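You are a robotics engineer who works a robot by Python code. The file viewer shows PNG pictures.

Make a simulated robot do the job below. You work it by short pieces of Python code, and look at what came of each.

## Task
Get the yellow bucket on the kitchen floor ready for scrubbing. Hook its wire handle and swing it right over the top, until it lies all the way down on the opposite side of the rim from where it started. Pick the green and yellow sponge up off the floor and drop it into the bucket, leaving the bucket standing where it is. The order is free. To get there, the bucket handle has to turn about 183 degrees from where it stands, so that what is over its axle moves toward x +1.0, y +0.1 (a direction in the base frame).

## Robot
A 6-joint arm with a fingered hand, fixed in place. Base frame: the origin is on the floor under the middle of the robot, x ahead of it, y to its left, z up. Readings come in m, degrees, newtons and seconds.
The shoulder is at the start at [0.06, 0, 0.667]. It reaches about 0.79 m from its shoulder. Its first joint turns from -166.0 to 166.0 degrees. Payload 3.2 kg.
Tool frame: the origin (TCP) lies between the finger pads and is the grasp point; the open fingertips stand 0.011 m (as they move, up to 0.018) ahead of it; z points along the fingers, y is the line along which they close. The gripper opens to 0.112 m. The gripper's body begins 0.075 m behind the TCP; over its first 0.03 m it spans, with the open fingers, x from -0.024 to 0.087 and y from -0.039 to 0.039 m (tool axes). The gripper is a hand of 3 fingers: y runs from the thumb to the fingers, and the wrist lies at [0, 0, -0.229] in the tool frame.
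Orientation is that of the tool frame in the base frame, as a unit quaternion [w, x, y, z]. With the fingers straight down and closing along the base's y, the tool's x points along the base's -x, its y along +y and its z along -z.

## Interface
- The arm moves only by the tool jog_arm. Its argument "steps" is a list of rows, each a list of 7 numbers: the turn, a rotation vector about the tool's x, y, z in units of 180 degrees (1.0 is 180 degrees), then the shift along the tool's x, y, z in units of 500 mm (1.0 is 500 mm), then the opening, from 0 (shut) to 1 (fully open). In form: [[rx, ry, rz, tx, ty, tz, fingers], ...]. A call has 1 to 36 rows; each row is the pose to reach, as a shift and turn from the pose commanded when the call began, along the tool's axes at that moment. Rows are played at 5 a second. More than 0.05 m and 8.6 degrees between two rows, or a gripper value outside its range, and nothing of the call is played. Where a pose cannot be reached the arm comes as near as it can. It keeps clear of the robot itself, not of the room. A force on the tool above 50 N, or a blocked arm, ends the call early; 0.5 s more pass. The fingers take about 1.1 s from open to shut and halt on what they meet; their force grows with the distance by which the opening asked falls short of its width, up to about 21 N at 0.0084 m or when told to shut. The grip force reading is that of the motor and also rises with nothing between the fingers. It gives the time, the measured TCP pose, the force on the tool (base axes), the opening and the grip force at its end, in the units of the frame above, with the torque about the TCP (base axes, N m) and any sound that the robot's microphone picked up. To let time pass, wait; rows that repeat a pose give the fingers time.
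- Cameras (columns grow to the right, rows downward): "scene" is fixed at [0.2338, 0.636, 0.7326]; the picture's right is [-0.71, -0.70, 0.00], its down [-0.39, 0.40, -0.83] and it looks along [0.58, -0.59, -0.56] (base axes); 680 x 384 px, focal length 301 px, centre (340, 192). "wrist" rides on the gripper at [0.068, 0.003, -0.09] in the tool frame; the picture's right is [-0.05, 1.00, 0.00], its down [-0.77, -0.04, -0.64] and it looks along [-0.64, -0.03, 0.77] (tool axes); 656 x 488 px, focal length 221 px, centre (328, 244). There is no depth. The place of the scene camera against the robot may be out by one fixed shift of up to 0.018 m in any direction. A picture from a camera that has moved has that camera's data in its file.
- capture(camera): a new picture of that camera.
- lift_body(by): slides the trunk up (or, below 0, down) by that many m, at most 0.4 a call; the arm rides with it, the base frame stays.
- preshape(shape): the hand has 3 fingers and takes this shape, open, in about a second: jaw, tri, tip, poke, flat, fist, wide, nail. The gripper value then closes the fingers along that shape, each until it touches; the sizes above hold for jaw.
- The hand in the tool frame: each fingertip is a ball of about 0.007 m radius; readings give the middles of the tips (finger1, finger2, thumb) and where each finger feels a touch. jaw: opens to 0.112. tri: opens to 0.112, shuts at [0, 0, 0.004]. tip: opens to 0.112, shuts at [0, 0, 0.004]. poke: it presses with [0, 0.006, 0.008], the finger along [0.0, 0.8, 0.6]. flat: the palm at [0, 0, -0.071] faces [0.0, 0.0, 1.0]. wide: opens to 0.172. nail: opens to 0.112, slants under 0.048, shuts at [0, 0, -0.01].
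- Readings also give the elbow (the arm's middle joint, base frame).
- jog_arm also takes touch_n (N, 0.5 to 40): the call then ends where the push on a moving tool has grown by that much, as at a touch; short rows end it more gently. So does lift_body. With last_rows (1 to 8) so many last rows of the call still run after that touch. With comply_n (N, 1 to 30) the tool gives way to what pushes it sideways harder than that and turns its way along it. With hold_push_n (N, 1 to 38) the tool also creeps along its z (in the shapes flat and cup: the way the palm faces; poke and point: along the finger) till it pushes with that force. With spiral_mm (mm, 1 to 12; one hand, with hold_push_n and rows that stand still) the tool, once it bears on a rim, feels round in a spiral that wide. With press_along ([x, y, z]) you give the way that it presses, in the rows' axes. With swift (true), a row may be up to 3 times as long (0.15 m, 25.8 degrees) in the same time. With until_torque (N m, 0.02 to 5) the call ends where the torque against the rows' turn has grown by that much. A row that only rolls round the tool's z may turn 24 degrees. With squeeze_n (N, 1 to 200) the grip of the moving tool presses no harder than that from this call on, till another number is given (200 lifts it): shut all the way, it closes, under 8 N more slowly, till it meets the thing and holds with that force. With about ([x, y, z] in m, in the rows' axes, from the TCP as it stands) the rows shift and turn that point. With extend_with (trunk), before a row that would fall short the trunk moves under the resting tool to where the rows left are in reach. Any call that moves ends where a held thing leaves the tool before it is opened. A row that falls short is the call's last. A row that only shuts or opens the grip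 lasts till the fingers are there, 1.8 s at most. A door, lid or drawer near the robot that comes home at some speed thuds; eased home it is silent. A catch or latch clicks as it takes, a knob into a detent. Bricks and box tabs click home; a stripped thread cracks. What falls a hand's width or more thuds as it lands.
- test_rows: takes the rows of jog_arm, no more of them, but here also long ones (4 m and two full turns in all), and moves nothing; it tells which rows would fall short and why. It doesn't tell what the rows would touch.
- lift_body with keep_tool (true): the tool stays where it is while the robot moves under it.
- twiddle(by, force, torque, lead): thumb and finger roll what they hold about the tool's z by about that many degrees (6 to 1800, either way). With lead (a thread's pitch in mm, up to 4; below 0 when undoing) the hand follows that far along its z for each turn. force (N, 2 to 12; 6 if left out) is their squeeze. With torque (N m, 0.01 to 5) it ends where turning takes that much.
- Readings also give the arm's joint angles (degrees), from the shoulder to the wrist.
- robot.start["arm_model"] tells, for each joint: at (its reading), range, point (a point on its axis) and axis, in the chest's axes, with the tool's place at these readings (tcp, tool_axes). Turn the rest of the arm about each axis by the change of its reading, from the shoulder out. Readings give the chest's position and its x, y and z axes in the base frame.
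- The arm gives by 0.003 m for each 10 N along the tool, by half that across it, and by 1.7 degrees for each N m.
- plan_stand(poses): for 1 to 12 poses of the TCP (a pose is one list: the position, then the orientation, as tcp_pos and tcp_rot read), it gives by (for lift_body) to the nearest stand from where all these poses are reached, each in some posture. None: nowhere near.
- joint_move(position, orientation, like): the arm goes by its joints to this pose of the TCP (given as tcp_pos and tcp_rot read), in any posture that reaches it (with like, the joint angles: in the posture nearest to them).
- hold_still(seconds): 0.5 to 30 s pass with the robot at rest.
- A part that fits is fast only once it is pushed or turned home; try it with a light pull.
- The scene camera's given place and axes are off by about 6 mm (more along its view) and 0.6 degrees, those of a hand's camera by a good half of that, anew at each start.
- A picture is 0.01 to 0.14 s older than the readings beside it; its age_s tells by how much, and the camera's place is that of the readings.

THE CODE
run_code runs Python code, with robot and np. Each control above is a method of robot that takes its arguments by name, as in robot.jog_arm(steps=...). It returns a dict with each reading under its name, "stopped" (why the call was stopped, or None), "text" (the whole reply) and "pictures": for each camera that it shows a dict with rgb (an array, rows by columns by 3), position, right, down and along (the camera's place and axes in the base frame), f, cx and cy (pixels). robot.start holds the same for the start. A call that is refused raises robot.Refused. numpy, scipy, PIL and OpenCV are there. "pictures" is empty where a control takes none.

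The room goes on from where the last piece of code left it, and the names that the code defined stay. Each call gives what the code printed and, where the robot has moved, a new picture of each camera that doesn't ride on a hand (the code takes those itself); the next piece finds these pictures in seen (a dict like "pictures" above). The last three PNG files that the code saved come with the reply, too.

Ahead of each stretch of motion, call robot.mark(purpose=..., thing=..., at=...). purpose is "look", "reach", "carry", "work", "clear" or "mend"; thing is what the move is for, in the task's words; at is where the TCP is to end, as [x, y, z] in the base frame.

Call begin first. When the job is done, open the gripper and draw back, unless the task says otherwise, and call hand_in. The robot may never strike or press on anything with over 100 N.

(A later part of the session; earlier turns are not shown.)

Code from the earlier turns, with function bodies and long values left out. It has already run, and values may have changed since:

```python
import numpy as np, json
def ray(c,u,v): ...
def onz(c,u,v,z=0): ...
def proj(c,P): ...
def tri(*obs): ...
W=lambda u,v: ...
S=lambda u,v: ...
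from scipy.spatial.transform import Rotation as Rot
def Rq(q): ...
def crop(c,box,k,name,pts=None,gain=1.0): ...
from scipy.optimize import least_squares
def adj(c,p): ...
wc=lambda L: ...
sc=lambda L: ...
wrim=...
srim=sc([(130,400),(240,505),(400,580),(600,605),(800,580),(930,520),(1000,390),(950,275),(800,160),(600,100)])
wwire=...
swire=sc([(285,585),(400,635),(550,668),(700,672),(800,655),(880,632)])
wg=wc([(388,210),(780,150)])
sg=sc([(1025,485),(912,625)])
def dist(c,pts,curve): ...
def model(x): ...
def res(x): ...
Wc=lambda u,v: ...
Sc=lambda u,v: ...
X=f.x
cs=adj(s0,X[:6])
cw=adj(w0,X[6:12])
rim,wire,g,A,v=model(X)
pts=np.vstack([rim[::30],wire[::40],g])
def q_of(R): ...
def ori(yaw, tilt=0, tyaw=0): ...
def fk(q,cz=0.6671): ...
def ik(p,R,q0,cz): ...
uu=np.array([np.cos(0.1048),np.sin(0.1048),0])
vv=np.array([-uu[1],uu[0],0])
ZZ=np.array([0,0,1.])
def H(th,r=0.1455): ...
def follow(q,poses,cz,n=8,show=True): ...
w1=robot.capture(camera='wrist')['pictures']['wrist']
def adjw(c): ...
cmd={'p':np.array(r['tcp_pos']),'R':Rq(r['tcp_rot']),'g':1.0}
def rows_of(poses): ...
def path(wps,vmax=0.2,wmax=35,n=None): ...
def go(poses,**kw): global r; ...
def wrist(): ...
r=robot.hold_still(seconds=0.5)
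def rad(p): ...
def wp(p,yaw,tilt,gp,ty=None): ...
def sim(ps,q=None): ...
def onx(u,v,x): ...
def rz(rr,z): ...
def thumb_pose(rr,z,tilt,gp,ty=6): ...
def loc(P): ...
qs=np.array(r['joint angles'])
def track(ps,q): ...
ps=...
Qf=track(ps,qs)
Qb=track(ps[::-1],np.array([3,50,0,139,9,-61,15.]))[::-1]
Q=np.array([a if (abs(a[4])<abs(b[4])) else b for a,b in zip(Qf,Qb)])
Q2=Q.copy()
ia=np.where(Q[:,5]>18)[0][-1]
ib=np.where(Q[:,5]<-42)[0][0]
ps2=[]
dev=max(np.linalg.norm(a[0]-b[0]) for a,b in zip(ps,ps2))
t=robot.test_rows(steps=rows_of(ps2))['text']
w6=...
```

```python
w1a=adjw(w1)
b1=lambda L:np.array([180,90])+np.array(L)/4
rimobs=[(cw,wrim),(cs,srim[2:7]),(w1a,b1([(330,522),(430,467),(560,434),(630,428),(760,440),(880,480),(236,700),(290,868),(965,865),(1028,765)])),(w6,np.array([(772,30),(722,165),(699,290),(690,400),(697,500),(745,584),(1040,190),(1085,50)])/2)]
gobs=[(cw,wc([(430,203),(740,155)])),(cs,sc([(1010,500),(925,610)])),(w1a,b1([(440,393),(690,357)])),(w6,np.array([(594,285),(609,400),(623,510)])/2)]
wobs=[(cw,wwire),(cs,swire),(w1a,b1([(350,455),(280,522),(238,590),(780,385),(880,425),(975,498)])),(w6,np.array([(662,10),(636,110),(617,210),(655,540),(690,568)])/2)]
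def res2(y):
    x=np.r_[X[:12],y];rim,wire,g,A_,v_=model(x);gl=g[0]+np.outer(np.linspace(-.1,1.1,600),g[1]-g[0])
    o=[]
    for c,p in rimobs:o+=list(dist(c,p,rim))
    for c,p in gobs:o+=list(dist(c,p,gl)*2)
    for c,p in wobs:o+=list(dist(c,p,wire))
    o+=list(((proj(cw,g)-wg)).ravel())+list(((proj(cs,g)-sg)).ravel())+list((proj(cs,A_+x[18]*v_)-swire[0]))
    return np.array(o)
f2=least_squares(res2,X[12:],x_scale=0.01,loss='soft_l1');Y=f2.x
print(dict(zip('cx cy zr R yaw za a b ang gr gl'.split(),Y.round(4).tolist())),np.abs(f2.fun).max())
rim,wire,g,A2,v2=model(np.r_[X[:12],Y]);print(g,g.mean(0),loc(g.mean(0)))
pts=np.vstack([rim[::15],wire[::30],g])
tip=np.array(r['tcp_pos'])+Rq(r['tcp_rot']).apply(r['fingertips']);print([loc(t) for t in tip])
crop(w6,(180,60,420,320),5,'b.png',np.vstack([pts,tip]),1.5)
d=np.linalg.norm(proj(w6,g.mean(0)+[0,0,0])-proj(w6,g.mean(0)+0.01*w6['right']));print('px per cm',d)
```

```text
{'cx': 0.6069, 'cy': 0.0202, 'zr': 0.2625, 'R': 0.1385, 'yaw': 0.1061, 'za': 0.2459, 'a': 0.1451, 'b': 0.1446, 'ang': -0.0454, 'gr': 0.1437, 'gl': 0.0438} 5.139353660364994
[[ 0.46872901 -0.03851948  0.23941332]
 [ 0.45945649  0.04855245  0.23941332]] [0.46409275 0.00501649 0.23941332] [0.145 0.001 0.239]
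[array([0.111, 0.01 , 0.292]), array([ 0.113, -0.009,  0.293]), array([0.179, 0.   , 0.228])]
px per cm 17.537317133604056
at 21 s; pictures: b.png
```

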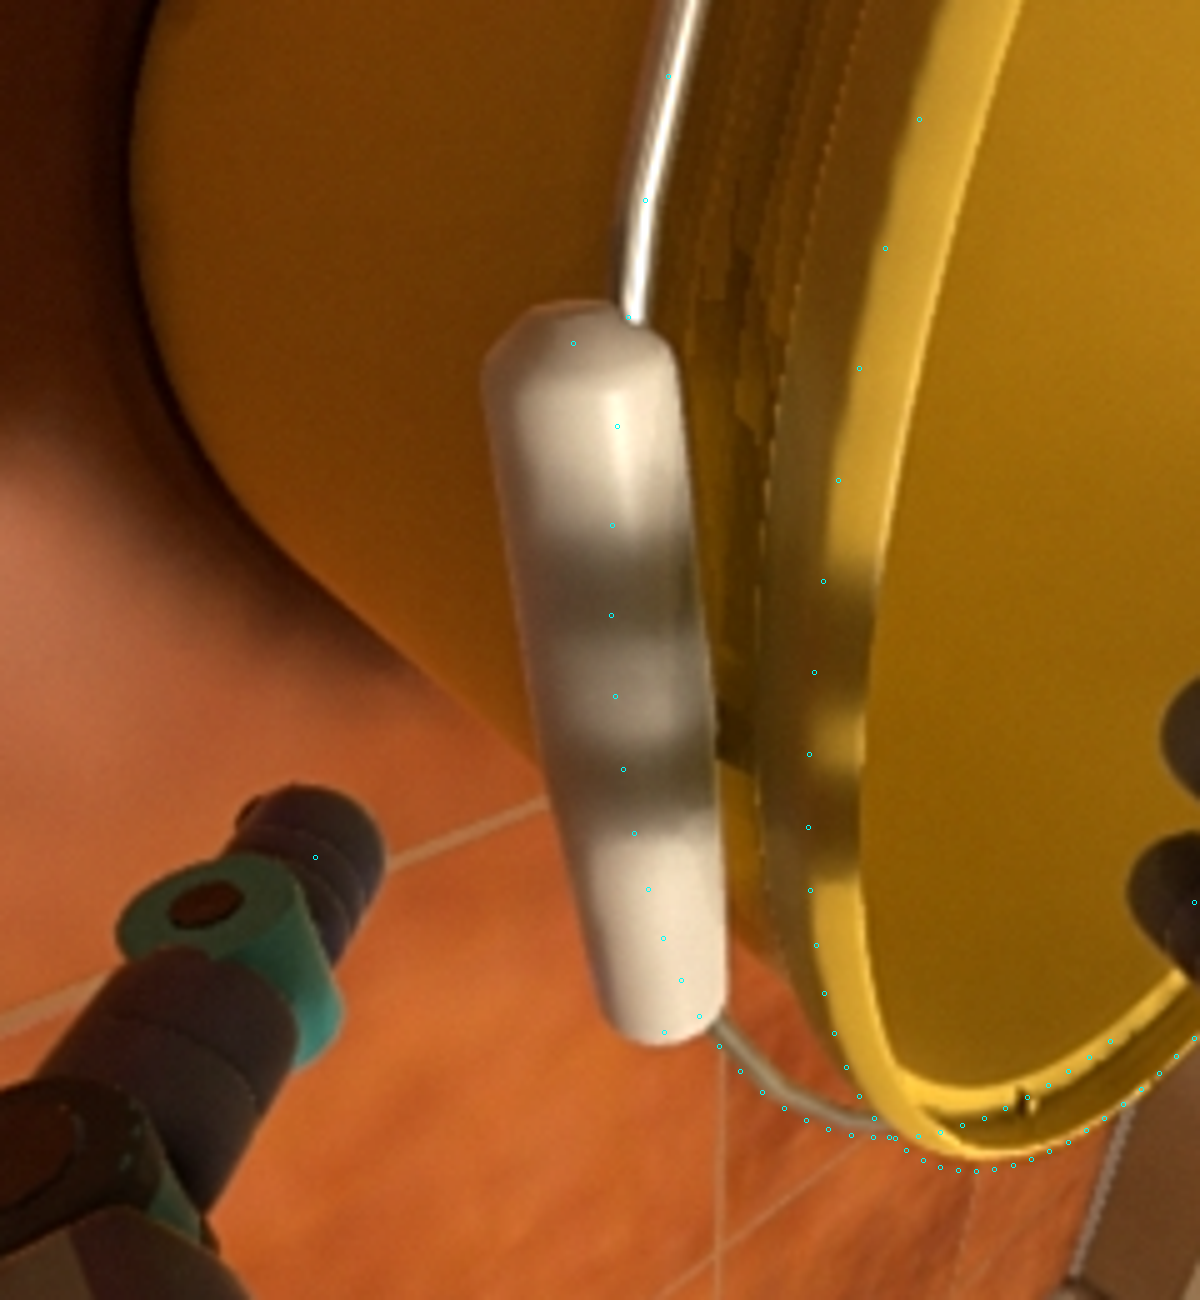

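```python
def tp(rr,z,tilt,gp):
    R=ori(-84,tilt,6);return (rz(rr,z)-R.apply([0,-(gp*0.056+0.0071),0.004]),R,gp)
ps=[tp(a,b,t,0.7) for a,b,t in[(0.177,0.227,44),(0.170,0.222,44),(0.161,0.219,44),(0.1535,0.2185,44.5),(0.150,0.222,45),(0.1495,0.230,45),(0.150,0.240,45),(0.1505,0.250,45),(0.1505,0.259,45),(0.1495,0.267,45.5),(0.146,0.274,46),(0.141,0.279,46),(0.138,0.281,46)]]
t=robot.test_rows(steps=rows_of(ps))['text'];print(t)
if t.startswith('every row'):
    robot.mark(purpose='work',thing='wire handle of the bucket',at=ps[-1][0].tolist())
    go(ps)
    w7=wrist();crop(w7,(0,0,656,488),2,'b.png',rim[::15],1.5)
    s7=adj(robot.capture(camera='scene')['pictures']['scene'],X[:6]);crop(s7,(340,130,500,290),7,'c.png',rim[::30],1.6)
```

```text
every row is in reach
fingertips at the last pose, as now bent (base frame): [[0.534, 0.021, 0.346], [0.536, 0.001, 0.347], [0.471, 0.004, 0.28]]
clock: 23.7
tcp_pos: [0.4994, 0.0064, 0.3174]
tcp_rot: [0.262, 0.615, 0.684, 0.291]
ft_force: [-1.8, 1.0, -0.9]
ft_torque: [-0.01, -0.01, 0.02]
width: 0.0788
grip_force: 0.1
shape: jaw
fingertips: [[0.0102, 0.0465, 0.0052], [-0.0095, 0.0462, 0.0034], [-0.0003, -0.0473, 0.0022]]
touch: [-, -, [-0.0007, -0.0415, -0.0037]]
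joint angles: [2.1, 40.1, 0.0, 134.3, 3.4, -47.1, 13.3]
elbow: [0.2738, -0.0089, 0.7316]
joints allow a turn about the tool's z of: [160.0, -180.0]
trunk travel left (down, up): [-0.01, 0.58]
chest position: [-0.0002, 0.0003, 0.5282]
chest axes: [[1.0, 0.0, 0.0], [0.0, 1.0, 0.0], [0.0, 0.0, 1.0]]
pose err [-0.001  -0.0019  0.0003] 0.14
at 24 s; pictures: scene, b.png, c.png
```

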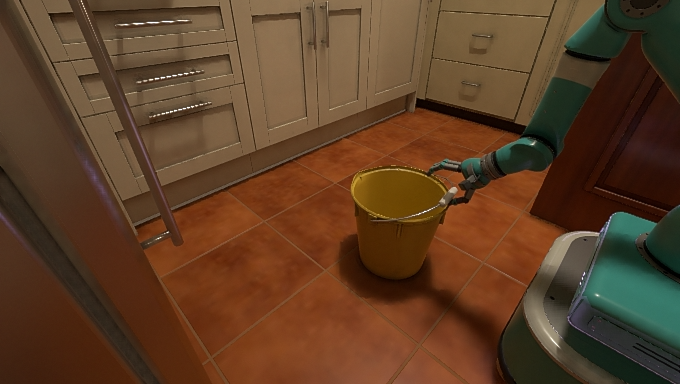

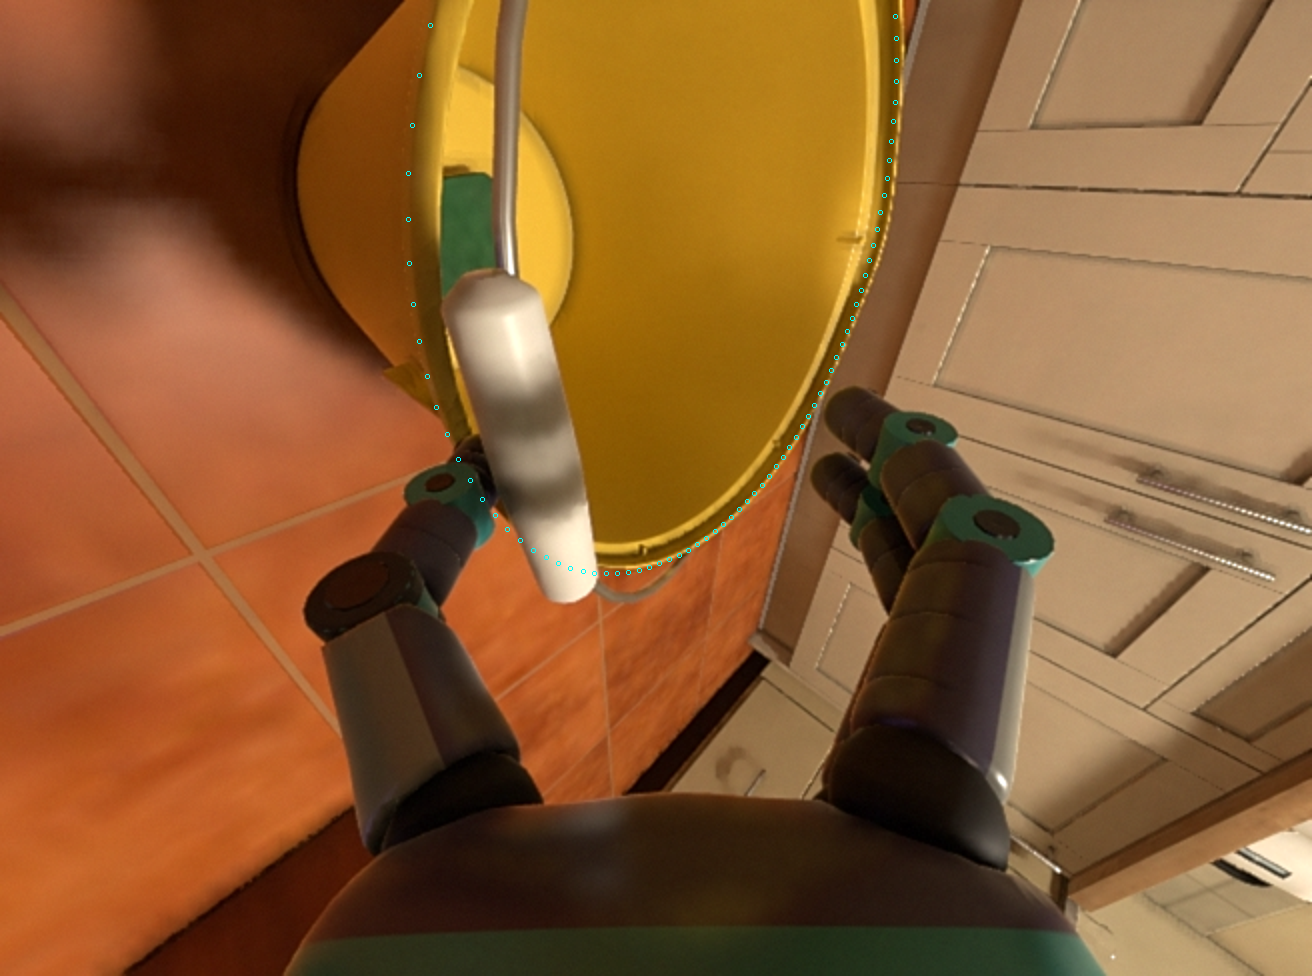

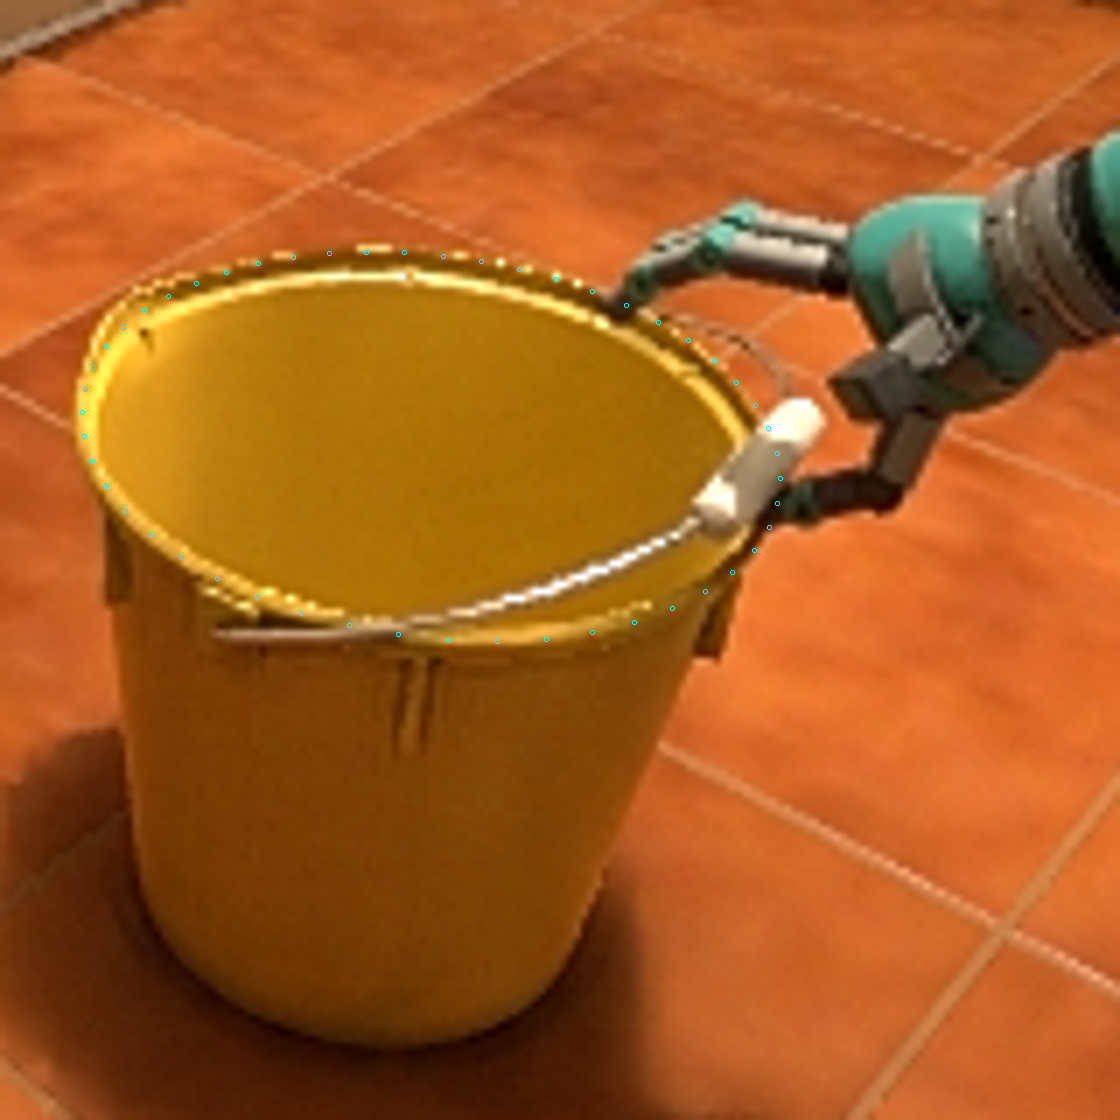

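```python
A3=np.array([0.6075,0.0200,0.2450]);RH=0.1442
def Hh(th,rr=RH): t=np.radians(th);return A3+rr*(-uu*np.cos(t)+ZZ*np.sin(t))
def est(c,uv):
    ths=np.arange(-10,195,0.25);tt=np.linspace(-.045,.045,61)[:,None]
    e=[dist(c,np.array(uv),Hh(t)+tt*vv).mean() for t in ths];i=int(np.argmin(e));return ths[i],e[i]
th0,e=est(w7,np.array([(497,330),(535,450),(563,570)])/2);print(th0,e)
gt0=cmd['R'].inv().apply(Hh(th0)-cmd['p']);print(gt0)
def hp(th,tilt,gy,gz,gp):
    R=ori(-84,tilt,6);return (Hh(th)-R.apply([0,gy,gz]),R,gp)
K=[hp(32,47,-0.031,-0.012,0.66),hp(43,48.5,-0.024,-0.021,0.46),hp(55,50,-0.013,-0.026,0.18),hp(66,51,-0.007,-0.026,0.06),hp(78,52,-0.005,-0.026,0.05)]
ps=path(K,vmax=0.075)
for p,R,gp in ps: print(loc(p+R.apply([0,-(gp*0.056+0.0071),0.004])),round(gp,2))
t=robot.test_rows(steps=rows_of(ps))['text'];print(t)
if t.startswith('every row') and abs(th0-22)<4:
    robot.mark(purpose='work',thing='wire handle of the bucket',at=ps[-1][0].tolist())
    go(ps,squeeze_n=8)
    w8=wrist();crop(w8,(0,0,656,488),2,'b.png',rim[::15],1.5)
    s8=adj(robot.capture(camera='scene')['pictures']['scene'],X[:6]);crop(s8,(330,110,510,290),6,'c.png',rim[::30],1.6)
```

```text
22.25 1.3303801255654568
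[ 0.00045778 -0.030474   -0.00638908]
[0.137 0.    0.283] 0.7
[0.132 0.    0.289] 0.69
[0.122 0.    0.299] 0.67
[0.106 0.    0.312] 0.56
[0.085 0.    0.326] 0.38
[0.064 0.    0.34 ] 0.19
[0.047 0.    0.351] 0.08
[0.032 0.    0.358] 0.06
[0.02  0.    0.361] 0.05
[0.013 0.    0.363] 0.05
[0.01  0.    0.364] 0.05
every row is in reach
fingertips at the last pose, as now bent (base frame): [[0.632, 0.032, 0.407], [0.633, 0.012, 0.408], [0.574, 0.016, 0.335]]
clock: 26.5
tcp_pos: [0.6007, 0.019, 0.3743]
tcp_rot: [0.296, 0.601, 0.667, 0.326]
ft_force: [-0.2, -0.4, 0.1]
ft_torque: [-0.02, 0.0, -0.01]
width: 0.0336
grip_force: 8.6
shape: jaw
fingertips: [[0.0105, 0.0224, 0.0025], [-0.0106, 0.0218, 0.003], [0.0008, -0.0205, 0.0025]]
joint angles: [0.0, 39.9, 0.0, 114.2, -2.3, -30.8, 13.2]
elbow: [0.2749, -0.0031, 0.7331]
joints allow a turn about the tool's z of: [160.0, -180.0]
trunk travel left (down, up): [-0.01, 0.58]
chest position: [-0.0002, 0.0003, 0.5282]
chest axes: [[1.0, 0.0, 0.0], [0.0, 1.0, -0.0001], [0.0, 0.0001, 1.0]]
pose err [-0.0004 -0.0003  0.0003] 0.33
at 27 s; pictures: scene, b.png, c.png
```

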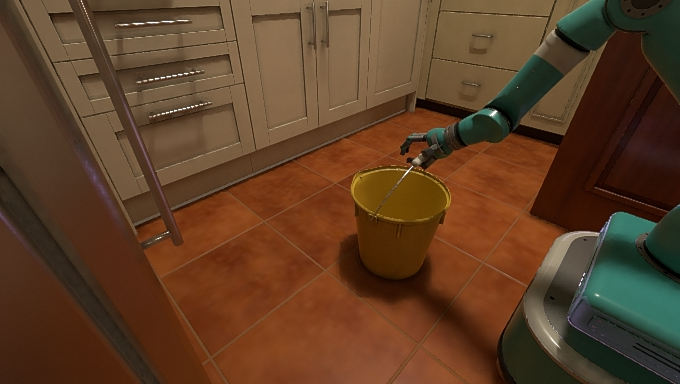

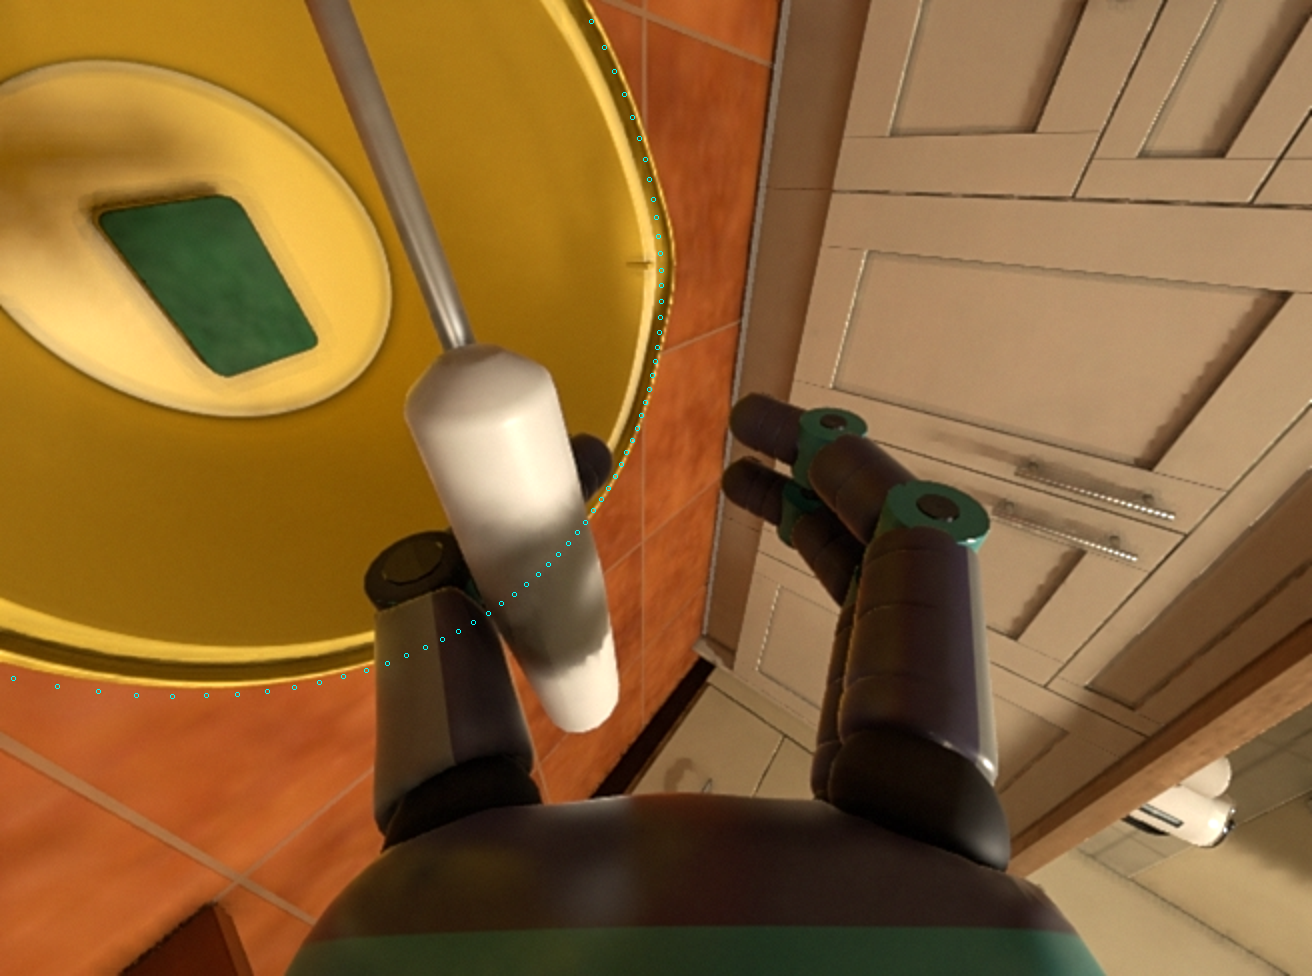

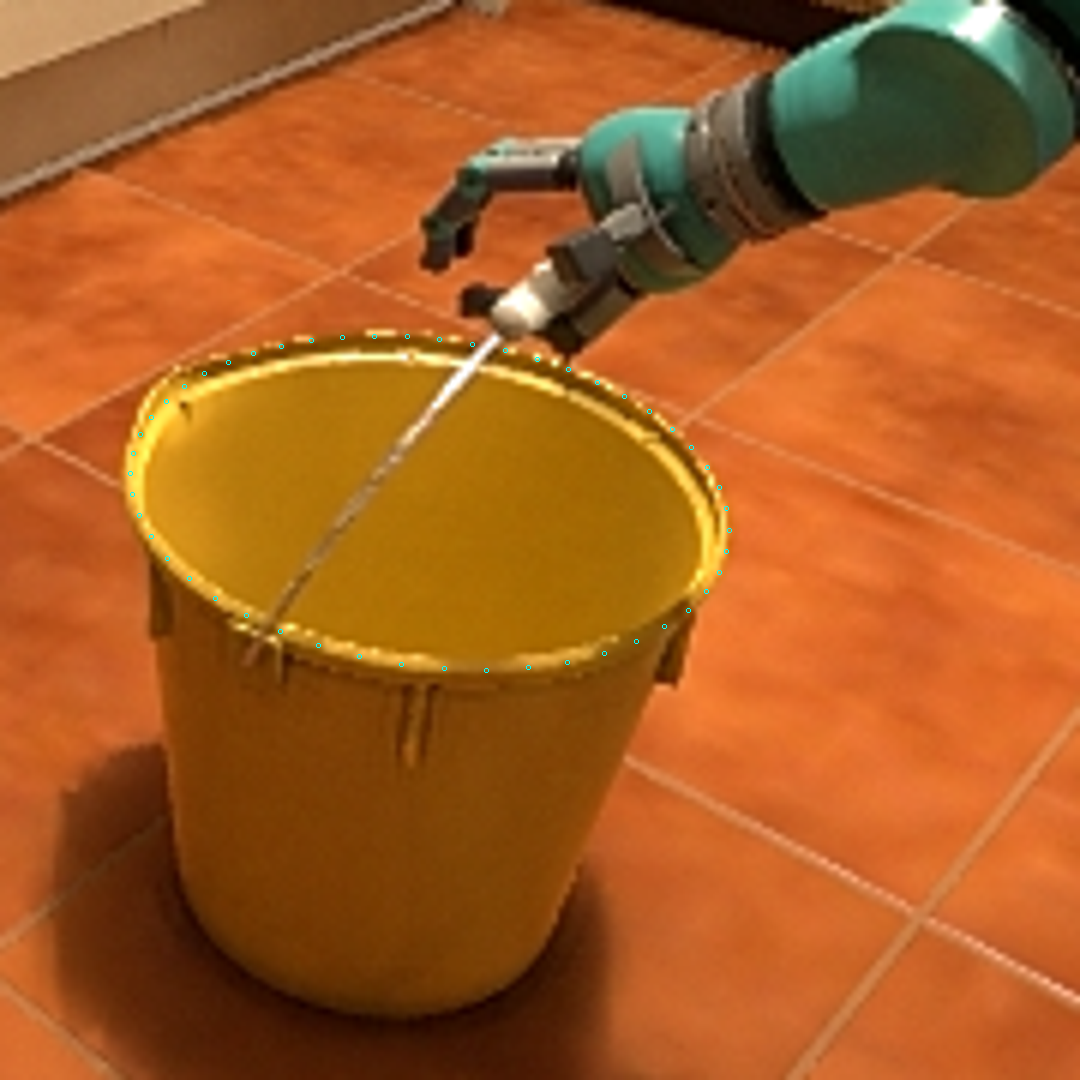

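```python
w9=wrist();crop(w9,(130,130,530,430),3,'b.png',None,1.5)
th1,e=est(w8,np.array([(485,420),(540,580),(580,700)])/2);print(th1,e,cmd['R'].inv().apply(Hh(th1)-cmd['p']))
th1s,e=est(s8,np.array([[330+515/6,110+315/6]]));print(th1s,e)
K=[hp(t,np.interp(t,[78,120,158],[52,57,62]),np.interp(t,[78,110,140,158],[-0.005,-0.002,-0.005,-0.008]),-0.025,0.05) for t in(88,100,112,124,136,148,158)]
ps=path(K,vmax=0.07)
qq=sim(ps);print(robot.test_rows(steps=rows_of(ps))['text'])
p,R,gp=ps[-1]
for nm,t in[('tip',[0,-.01,.004]),('DIP',[0,-.022,-.01]),('PIP',[0,-.035,-.039]),('cam',[.087,-.02,-.075]),('palm',[0,-.039,-.075])]: print(nm,loc(p+R.apply(t)))
```

```text
69.25 1.1016111012548 [-1.69380106e-06 -2.28828694e-02 -3.88146830e-02]
71.5 0.14831333606271568
[0.603 0.02  0.374] [ -0.  40.   0. 113.  -3. -30.  14.] 0.0 0.05
[0.609 0.02  0.375] [ -0.  41.   0. 112.  -4. -29.  14.] 0.0 0.05
[0.62  0.021 0.377] [ -0.  42.   0. 109.  -4. -28.  14.] 0.0 0.05
[0.633 0.023 0.377] [ -1.  43.   0. 106.  -5. -27.  14.] 0.0 0.05
[0.646 0.024 0.376] [ -1.  45.   0. 103.  -5. -26.  14.] 0.0 0.05
[0.659 0.025 0.374] [ -1.  47.   0.  99.  -5. -25.  14.] 0.0 0.05
[0.672 0.027 0.37 ] [ -1.  49.   0.  96.  -6. -24.  14.] 0.0 0.05
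[0.684 0.028 0.366] [ -1.  52.   0.  92.  -6. -23.  14.] 0.0 0.05
[0.697 0.029 0.361] [ -1.  54.   0.  88.  -6. -23.  14.] 0.0 0.05
[0.708 0.031 0.355] [ -1.  57.   0.  84.  -7. -22.  15.] 0.0 0.05
[0.72  0.032 0.348] [ -1.  60.   0.  80.  -7. -21.  15.] 0.0 0.05
[0.73  0.033 0.34 ] [ -2.  63.   0.  76.  -7. -21.  15.] 0.0 0.05
[0.74  0.034 0.331] [ -2.  66.   0.  72.  -7. -21.  15.] 0.0 0.05
[0.749 0.035 0.321] [ -2.  69.   0.  68.  -8. -20.  15.] 0.0 0.05
[0.757 0.036 0.311] [ -2.  72.   0.  64.  -8. -20.  15.] 0.0 0.05
[0.762 0.036 0.302] [ -2.  75.   0.  60.  -8. -20.  15.] 0.0 0.05
[0.765 0.037 0.296] [ -2.  77.   0.  58.  -8. -20.  15.] 0.0 0.05
[0.766 0.037 0.294] [ -2.  77.   0.  58.  -8. -20.  15.] 0.0 0.05
every row is in reach
fingertips at the last pose, as now bent (base frame): [[0.77, 0.046, 0.3], [0.771, 0.026, 0.299], [0.763, 0.035, 0.289]]
tip [-0.157  0.     0.284]
DIP [-0.139  0.     0.28 ]
PIP [-0.108  0.     0.282]
cam [-0.083  0.087  0.312]
palm [-0.074  0.     0.295]
at 28 s; pictures: scene, b.png
```

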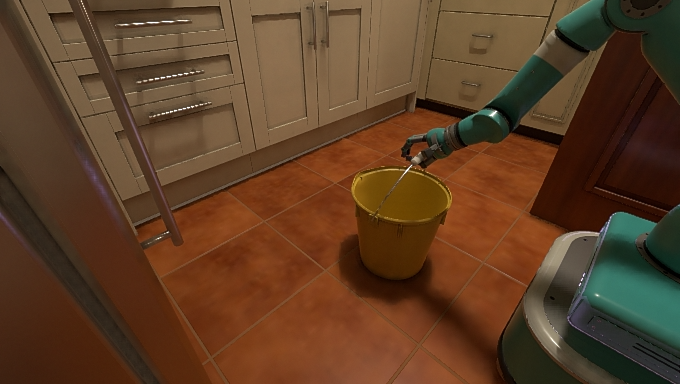

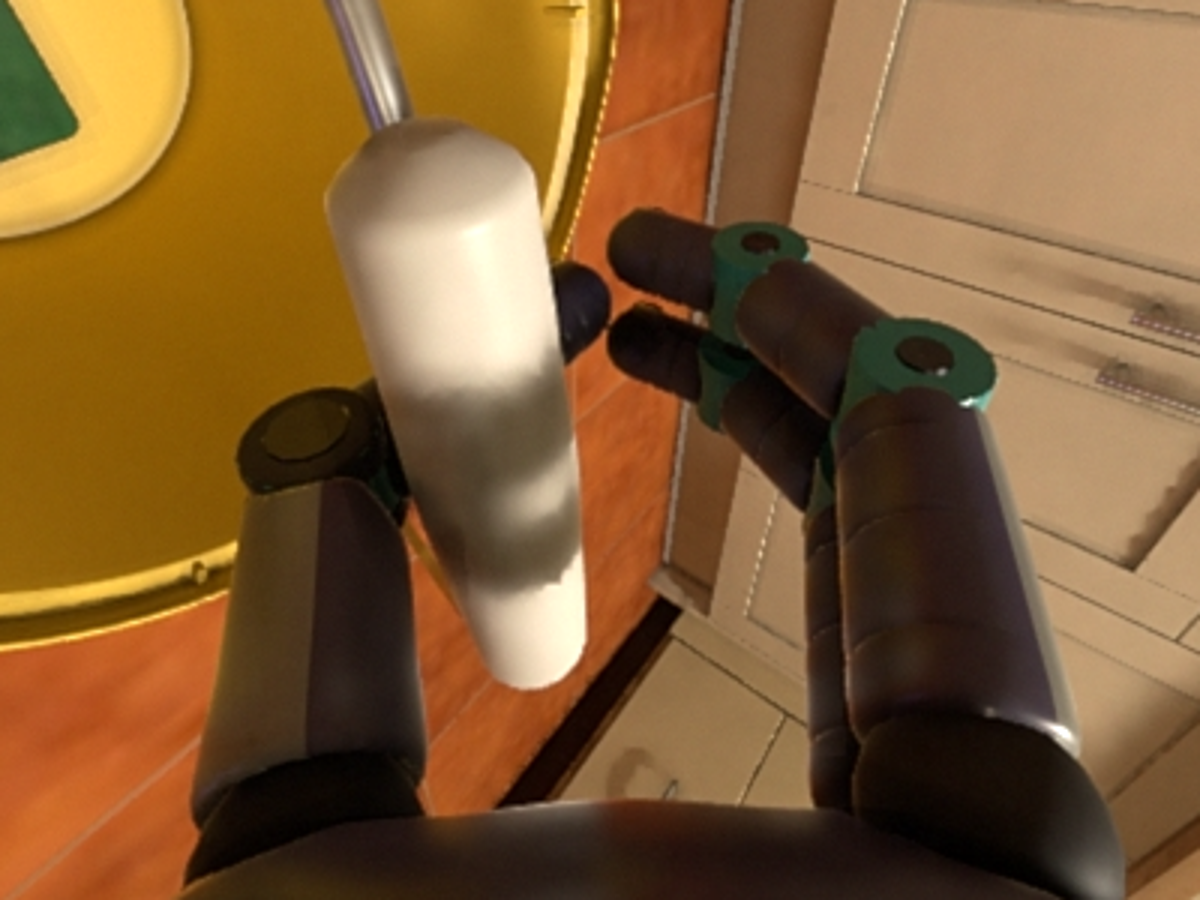

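```python
print('fPIP',onx(130+925/3,130+355/3,.019),'fDIP',onx(130+758/3,130+243/3,.018),'thPIP',onx(130+308/3,130+425/3,.009))
K=[hp(t,np.interp(t,[78,120,156],[52,57,62]),np.interp(t,[78,110,140,156],[-0.005,-0.003,-0.007,-0.010]),-0.025,0.05) for t in(88,100,112,124,136,147,156)]
ps=path(K,vmax=0.07)
robot.mark(purpose='work',thing='wire handle of the bucket',at=ps[-1][0].tolist())
go(ps)
w10=wrist();crop(w10,(0,0,656,488),2,'b.png',rim[::15],1.5)
s10=adj(robot.capture(camera='scene')['pictures']['scene'],X[:6]);crop(s10,(310,110,490,290),6,'c.png',rim[::30],1.6)
```

```text
fPIP [ 0.019   0.0334 -0.0361] fDIP [ 0.018   0.0207 -0.0111] thPIP [ 0.009  -0.0366 -0.034 ]
clock: 31.8
tcp_pos: [0.7653, 0.0371, 0.3006]
tcp_rot: [0.344, 0.575, 0.637, 0.381]
ft_force: [0.2, -1.0, -0.6]
ft_torque: [-0.01, 0.0, 0.02]
width: 0.0065
grip_force: 0.1
shape: jaw
fingertips: [[0.0102, 0.0099, 0.0044], [-0.0091, 0.0085, 0.0051], [-0.0005, -0.011, 0.0036]]
touch: [-, -, [0.0001, -0.0135, -0.017]]
joint angles: [-1.8, 75.8, 0.0, 58.8, -7.7, -19.3, 15.0]
elbow: [0.3585, 0.0089, 0.5703]
joints allow a turn about the tool's z of: [160.0, -190.0]
trunk travel left (down, up): [-0.01, 0.58]
chest position: [-0.0002, 0.0003, 0.5282]
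chest axes: [[1.0, 0.0, -0.0001], [0.0, 1.0, -0.0001], [0.0001, 0.0001, 1.0]]
pose err [ 0.0002  0.0005 -0.0001] 0.27
at 32 s; pictures: scene, b.png, c.png
```

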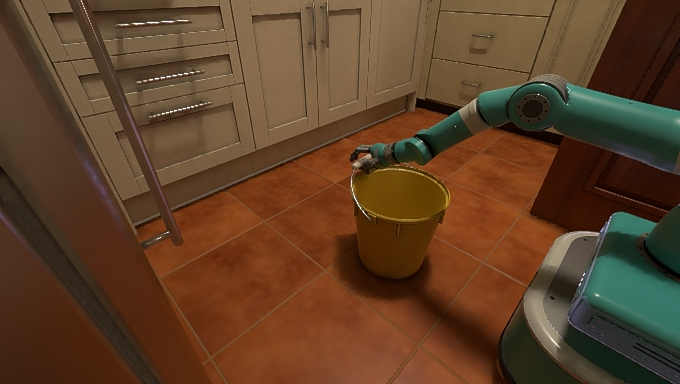

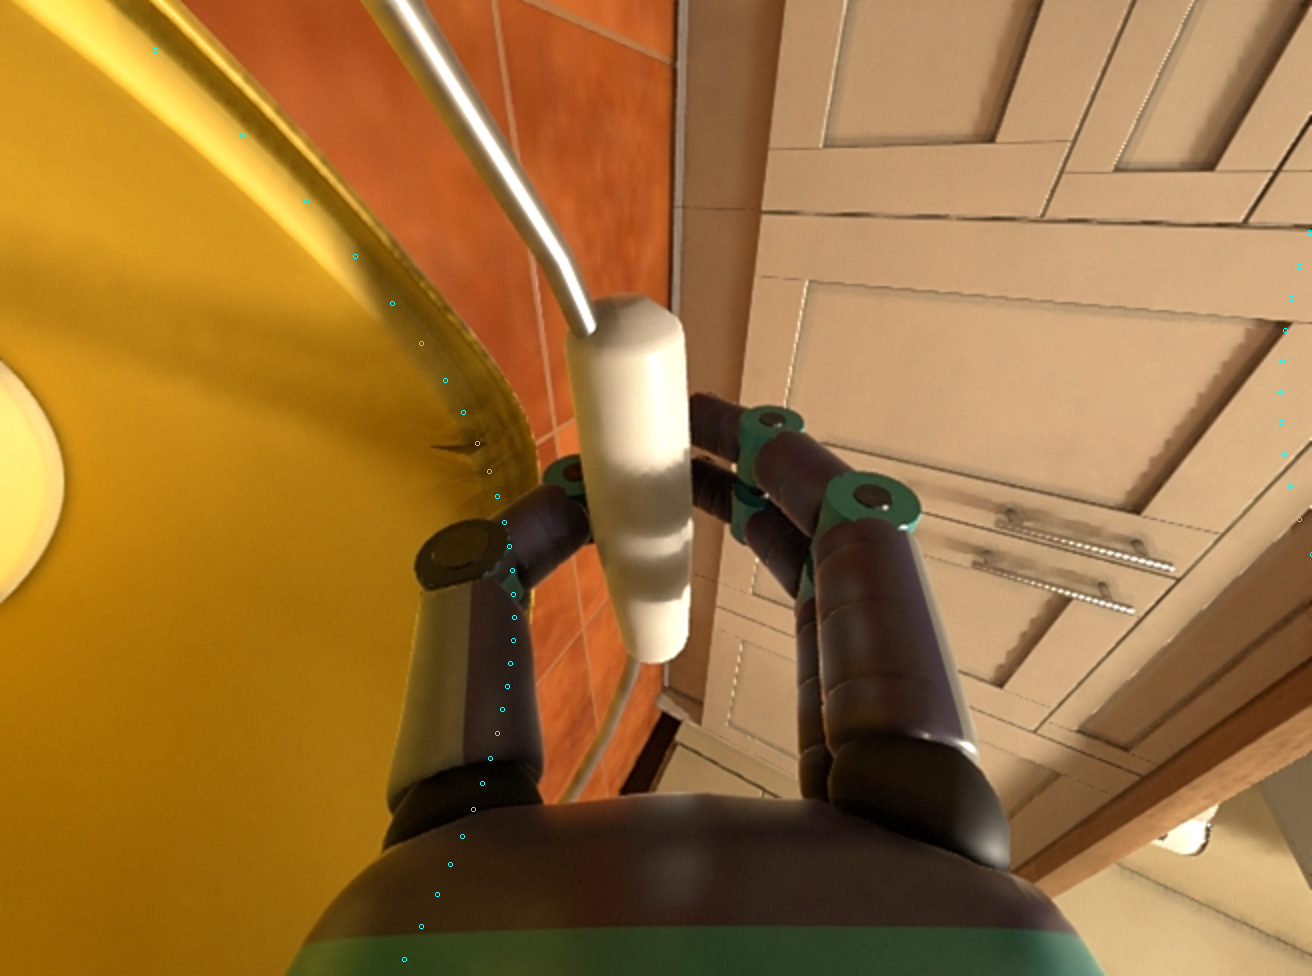

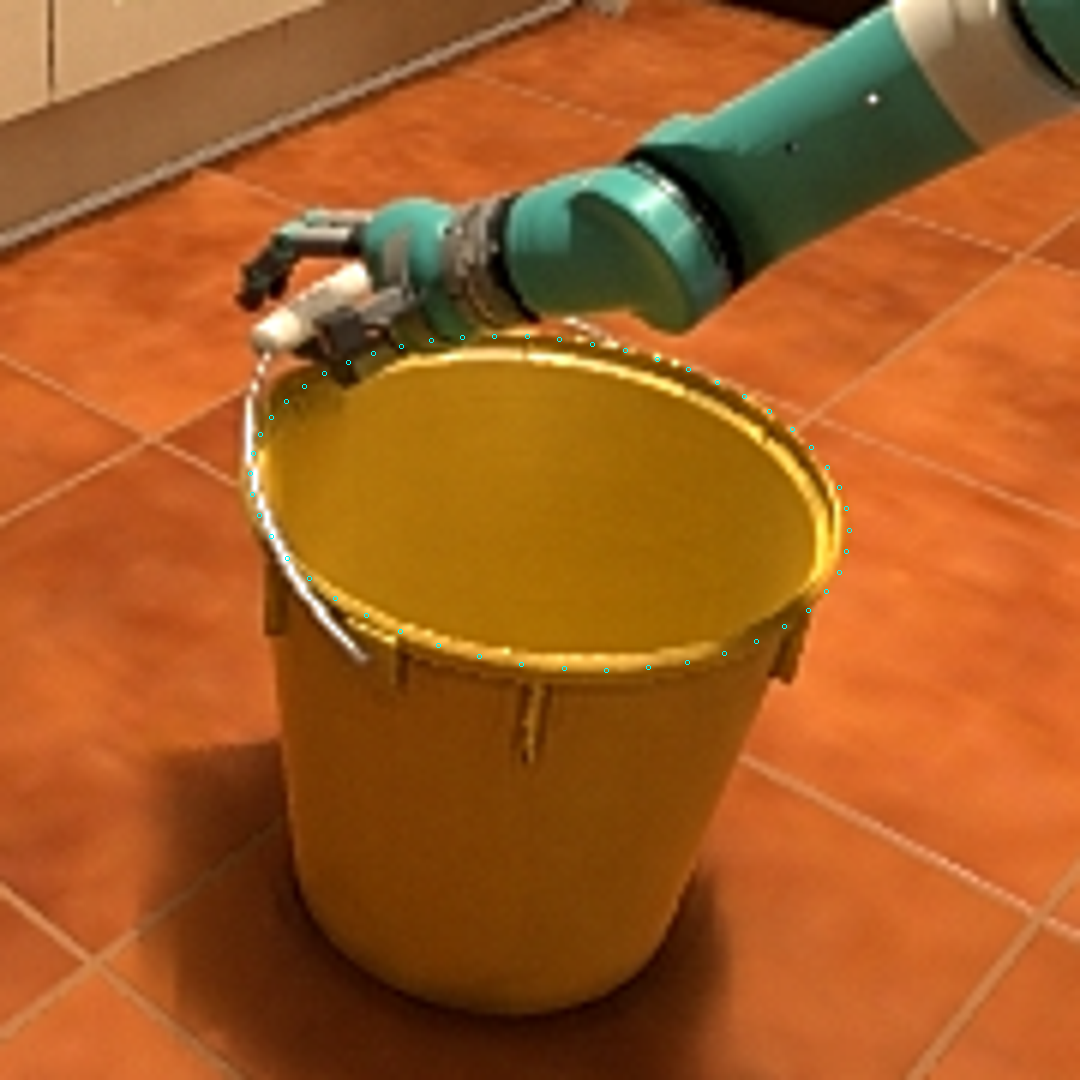

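```python
print(loc(cmd['p']+cmd['R'].apply([0,-(0.05*0.056+0.0071),0.004])))
ps=[tp(a,b,62,gp) for a,b,gp in[(-0.156,0.291,0.12),(-0.153,0.289,0.25),(-0.149,0.286,0.38),(-0.143,0.283,0.48),(-0.136,0.281,0.5),(-0.129,0.279,0.5),(-0.122,0.278,0.5),(-0.115,0.278,0.5),(-0.108,0.281,0.5),(-0.103,0.285,0.5)]]
t=robot.test_rows(steps=rows_of(ps))['text'];print(t)
if t.startswith('every row'):
    robot.mark(purpose='work',thing='wire handle of the bucket',at=ps[-1][0].tolist())
    go(ps,squeeze_n=200)
    w11=wrist();crop(w11,(0,0,656,488),2,'b.png',np.array([Hh(181.5)+k*vv for k in np.linspace(-.044,.044,5)]),1.5)
    s11=adj(robot.capture(camera='scene')['pictures']['scene'],X[:6]);crop(s11,(310,110,490,290),6,'c.png',rim[::30],1.6)
```

```text
[-0.156  0.     0.29 ]
every row is in reach
fingertips at the last pose, as now bent (base frame): [[0.732, 0.042, 0.324], [0.732, 0.022, 0.324], [0.721, 0.031, 0.308]]
clock: 34.3
tcp_pos: [0.724, 0.0296, 0.3191]
tcp_rot: [0.345, 0.575, 0.636, 0.381]
ft_force: [1.1, 0.2, -0.3]
ft_torque: [-0.01, 0.0, 0.0]
width: 0.0563
grip_force: 0.0
shape: jaw
fingertips: [[0.0107, 0.0342, 0.0056], [-0.0098, 0.0331, 0.0048], [0.0, -0.0361, 0.0035]]
joint angles: [-1.2, 65.7, 0.0, 78.7, -1.2, -30.7, 13.8]
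elbow: [0.344, 0.0044, 0.6182]
joints allow a turn about the tool's z of: [160.0, -180.0]
trunk travel left (down, up): [-0.01, 0.58]
chest position: [-0.0002, 0.0003, 0.5282]
chest axes: [[1.0, 0.0, 0.0], [0.0, 1.0, -0.0001], [0.0, 0.0001, 1.0]]
pose err [ 0.0001 -0.0022  0.0012] 0.28
at 34 s; pictures: scene, b.png, c.png
```

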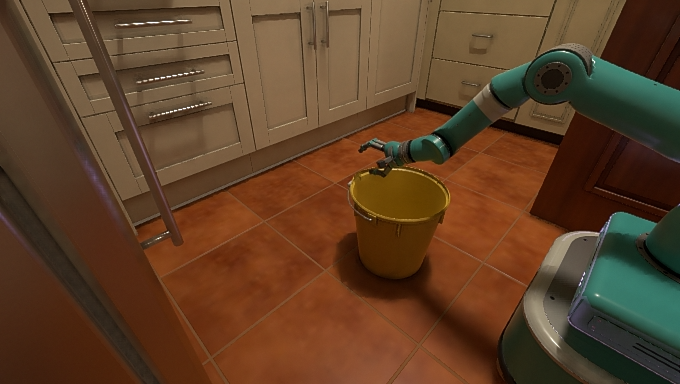

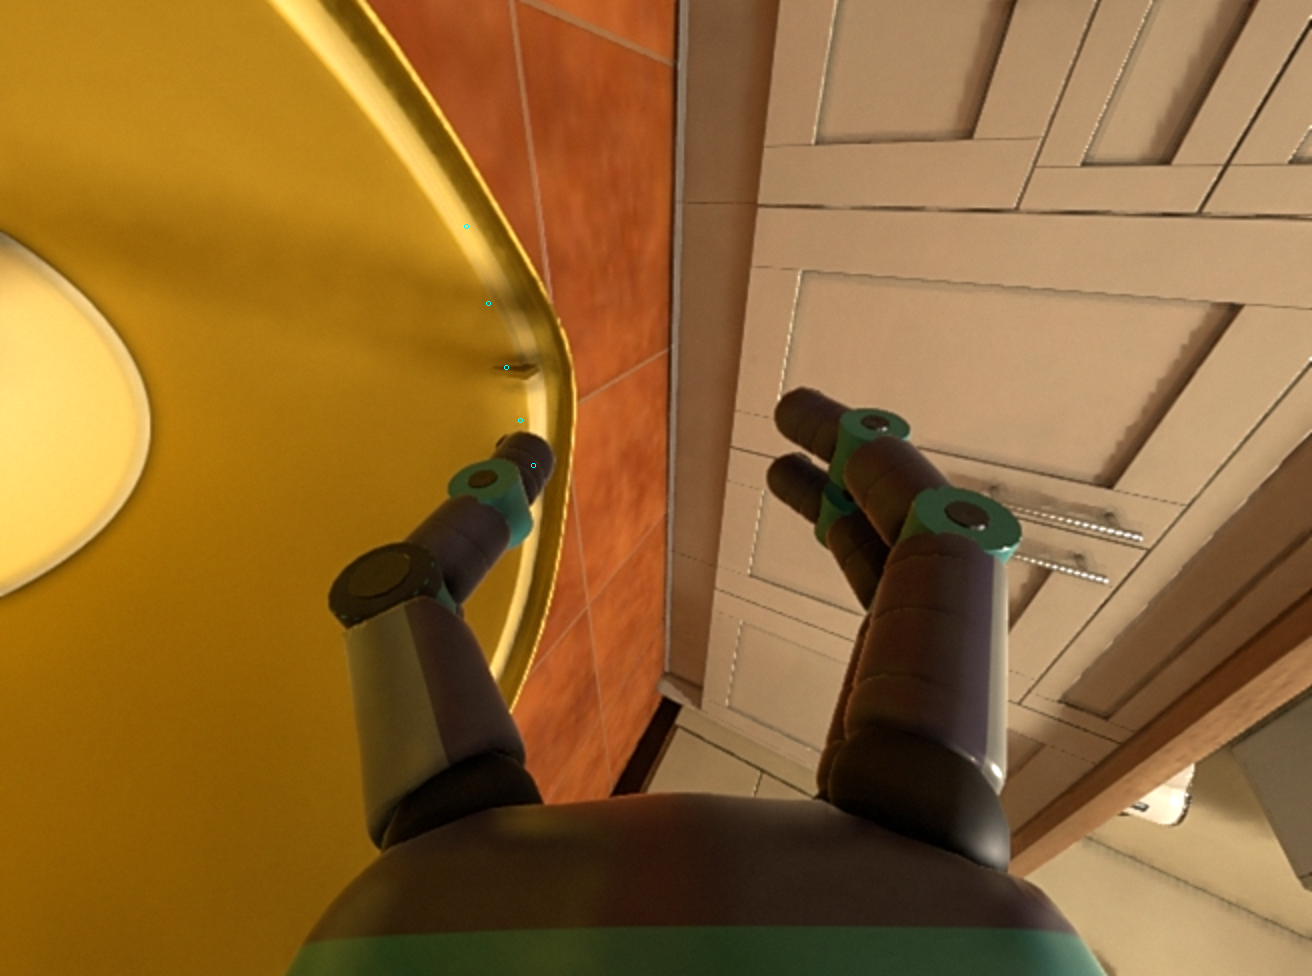

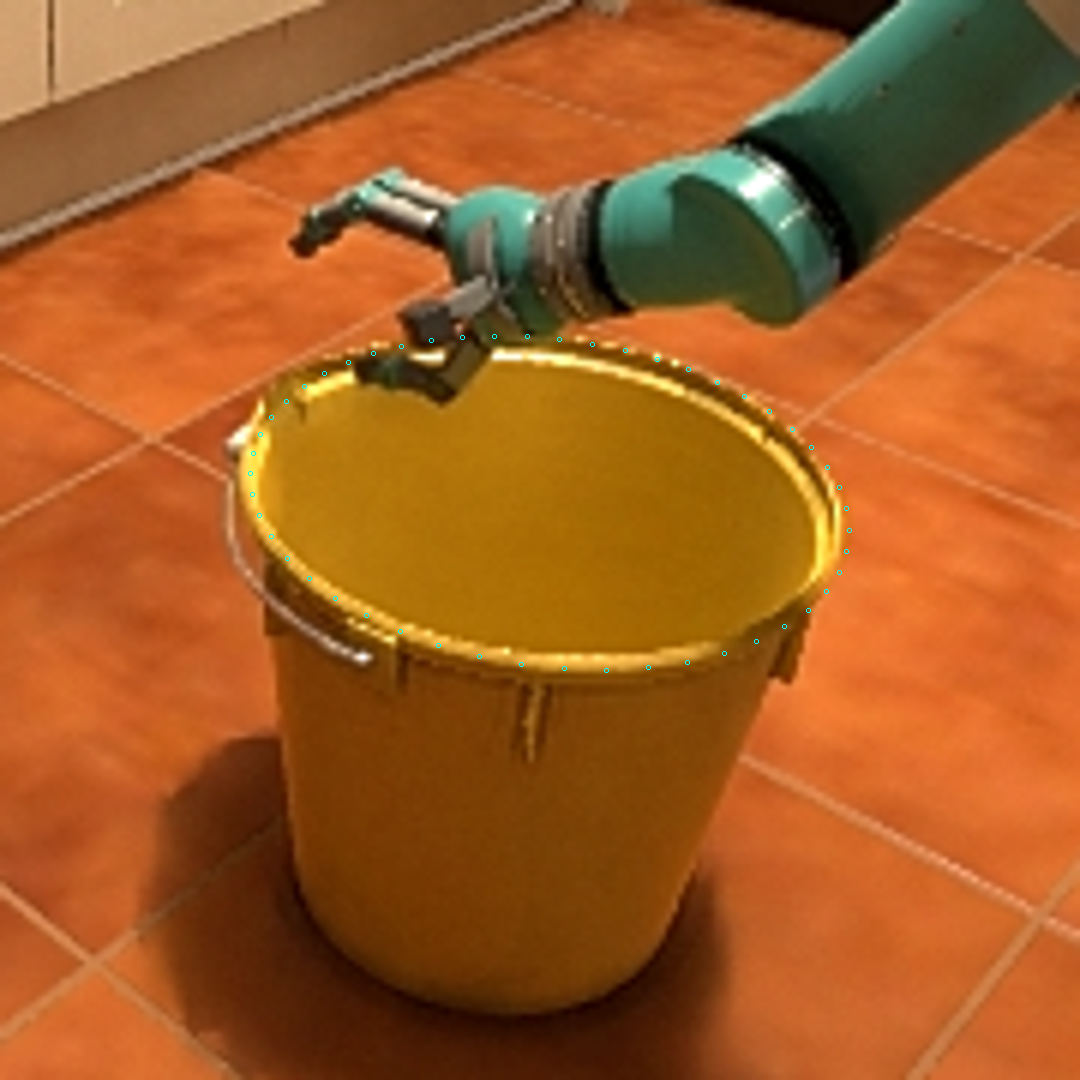

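```python
uv=np.array([310,110])+np.array([(231,480),(231,530),(260,590),(310,635)])/6
tt=np.linspace(0,np.pi/2,400)[:,None]
def wireat(th): return A+np.cos(tt)*0.1455*vv+np.sin(tt)*(H(th)-A)
ths=np.arange(160,200,0.25);e=[dist(s11,uv,wireat(t)).mean() for t in ths];thE=ths[int(np.argmin(e))]
ths0=np.arange(-15,15,0.25);e0=[dist(cs,swire[1:],wireat(t)).mean() for t in ths0];thS=ths0[int(np.argmin(e0))]
print('start',thS,'end',thE,min(e),'turned',thE-thS)
ps=path([(np.array([0.68,0.027,0.375]),ori(-84,60,6),0.8),(np.array([0.60,0.02,0.46]),ori(-84,58,6),1.0)],vmax=0.18)
t=robot.test_rows(steps=rows_of(ps))['text'];print(t)
if thE-thS>180 and t.startswith('every row'):
    robot.mark(purpose='clear',thing='wire handle of the bucket',at=ps[-1][0].tolist())
    go(ps)
    w12=wrist();crop(w12,(0,0,656,488),2,'b.png',None,1.4)
s12=adj(robot.capture(camera='scene')['pictures']['scene'],X[:6]);crop(s12,(330,150,470,290),8,'c.png',wireat(thE)[::40],1.6)
```

```text
start -3.75 end 186.5 0.9048244724752202 turned 190.25
every row is in reach
fingertips at the last pose, as now bent (base frame): [[0.62, 0.032, 0.486], [0.622, 0.012, 0.486], [0.584, 0.018, 0.427]]
clock: 36.6
tcp_pos: [0.5992, 0.02, 0.4588]
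tcp_rot: [0.328, 0.585, 0.648, 0.361]
ft_force: [-0.1, -0.8, -0.9]
ft_torque: [0.0, 0.0, 0.01]
width: 0.1119
grip_force: 0.1
shape: jaw
fingertips: [[0.0104, 0.0636, 0.0044], [-0.0103, 0.0628, 0.0042], [0.0004, -0.0642, 0.003]]
joint angles: [0.1, 27.7, 0.0, 117.3, -5.5, -27.6, 15.3]
elbow: [0.2288, -0.0003, 0.773]
joints allow a turn about the tool's z of: [150.0, -190.0]
trunk travel left (down, up): [-0.01, 0.58]
chest position: [-0.0002, 0.0003, 0.5282]
chest axes: [[1.0, 0.0, 0.0], [0.0, 1.0, -0.0001], [0.0, 0.0001, 1.0]]
pose err [-0.0008  0.     -0.0012] 0.48
at 37 s; pictures: scene, b.png, c.png
```

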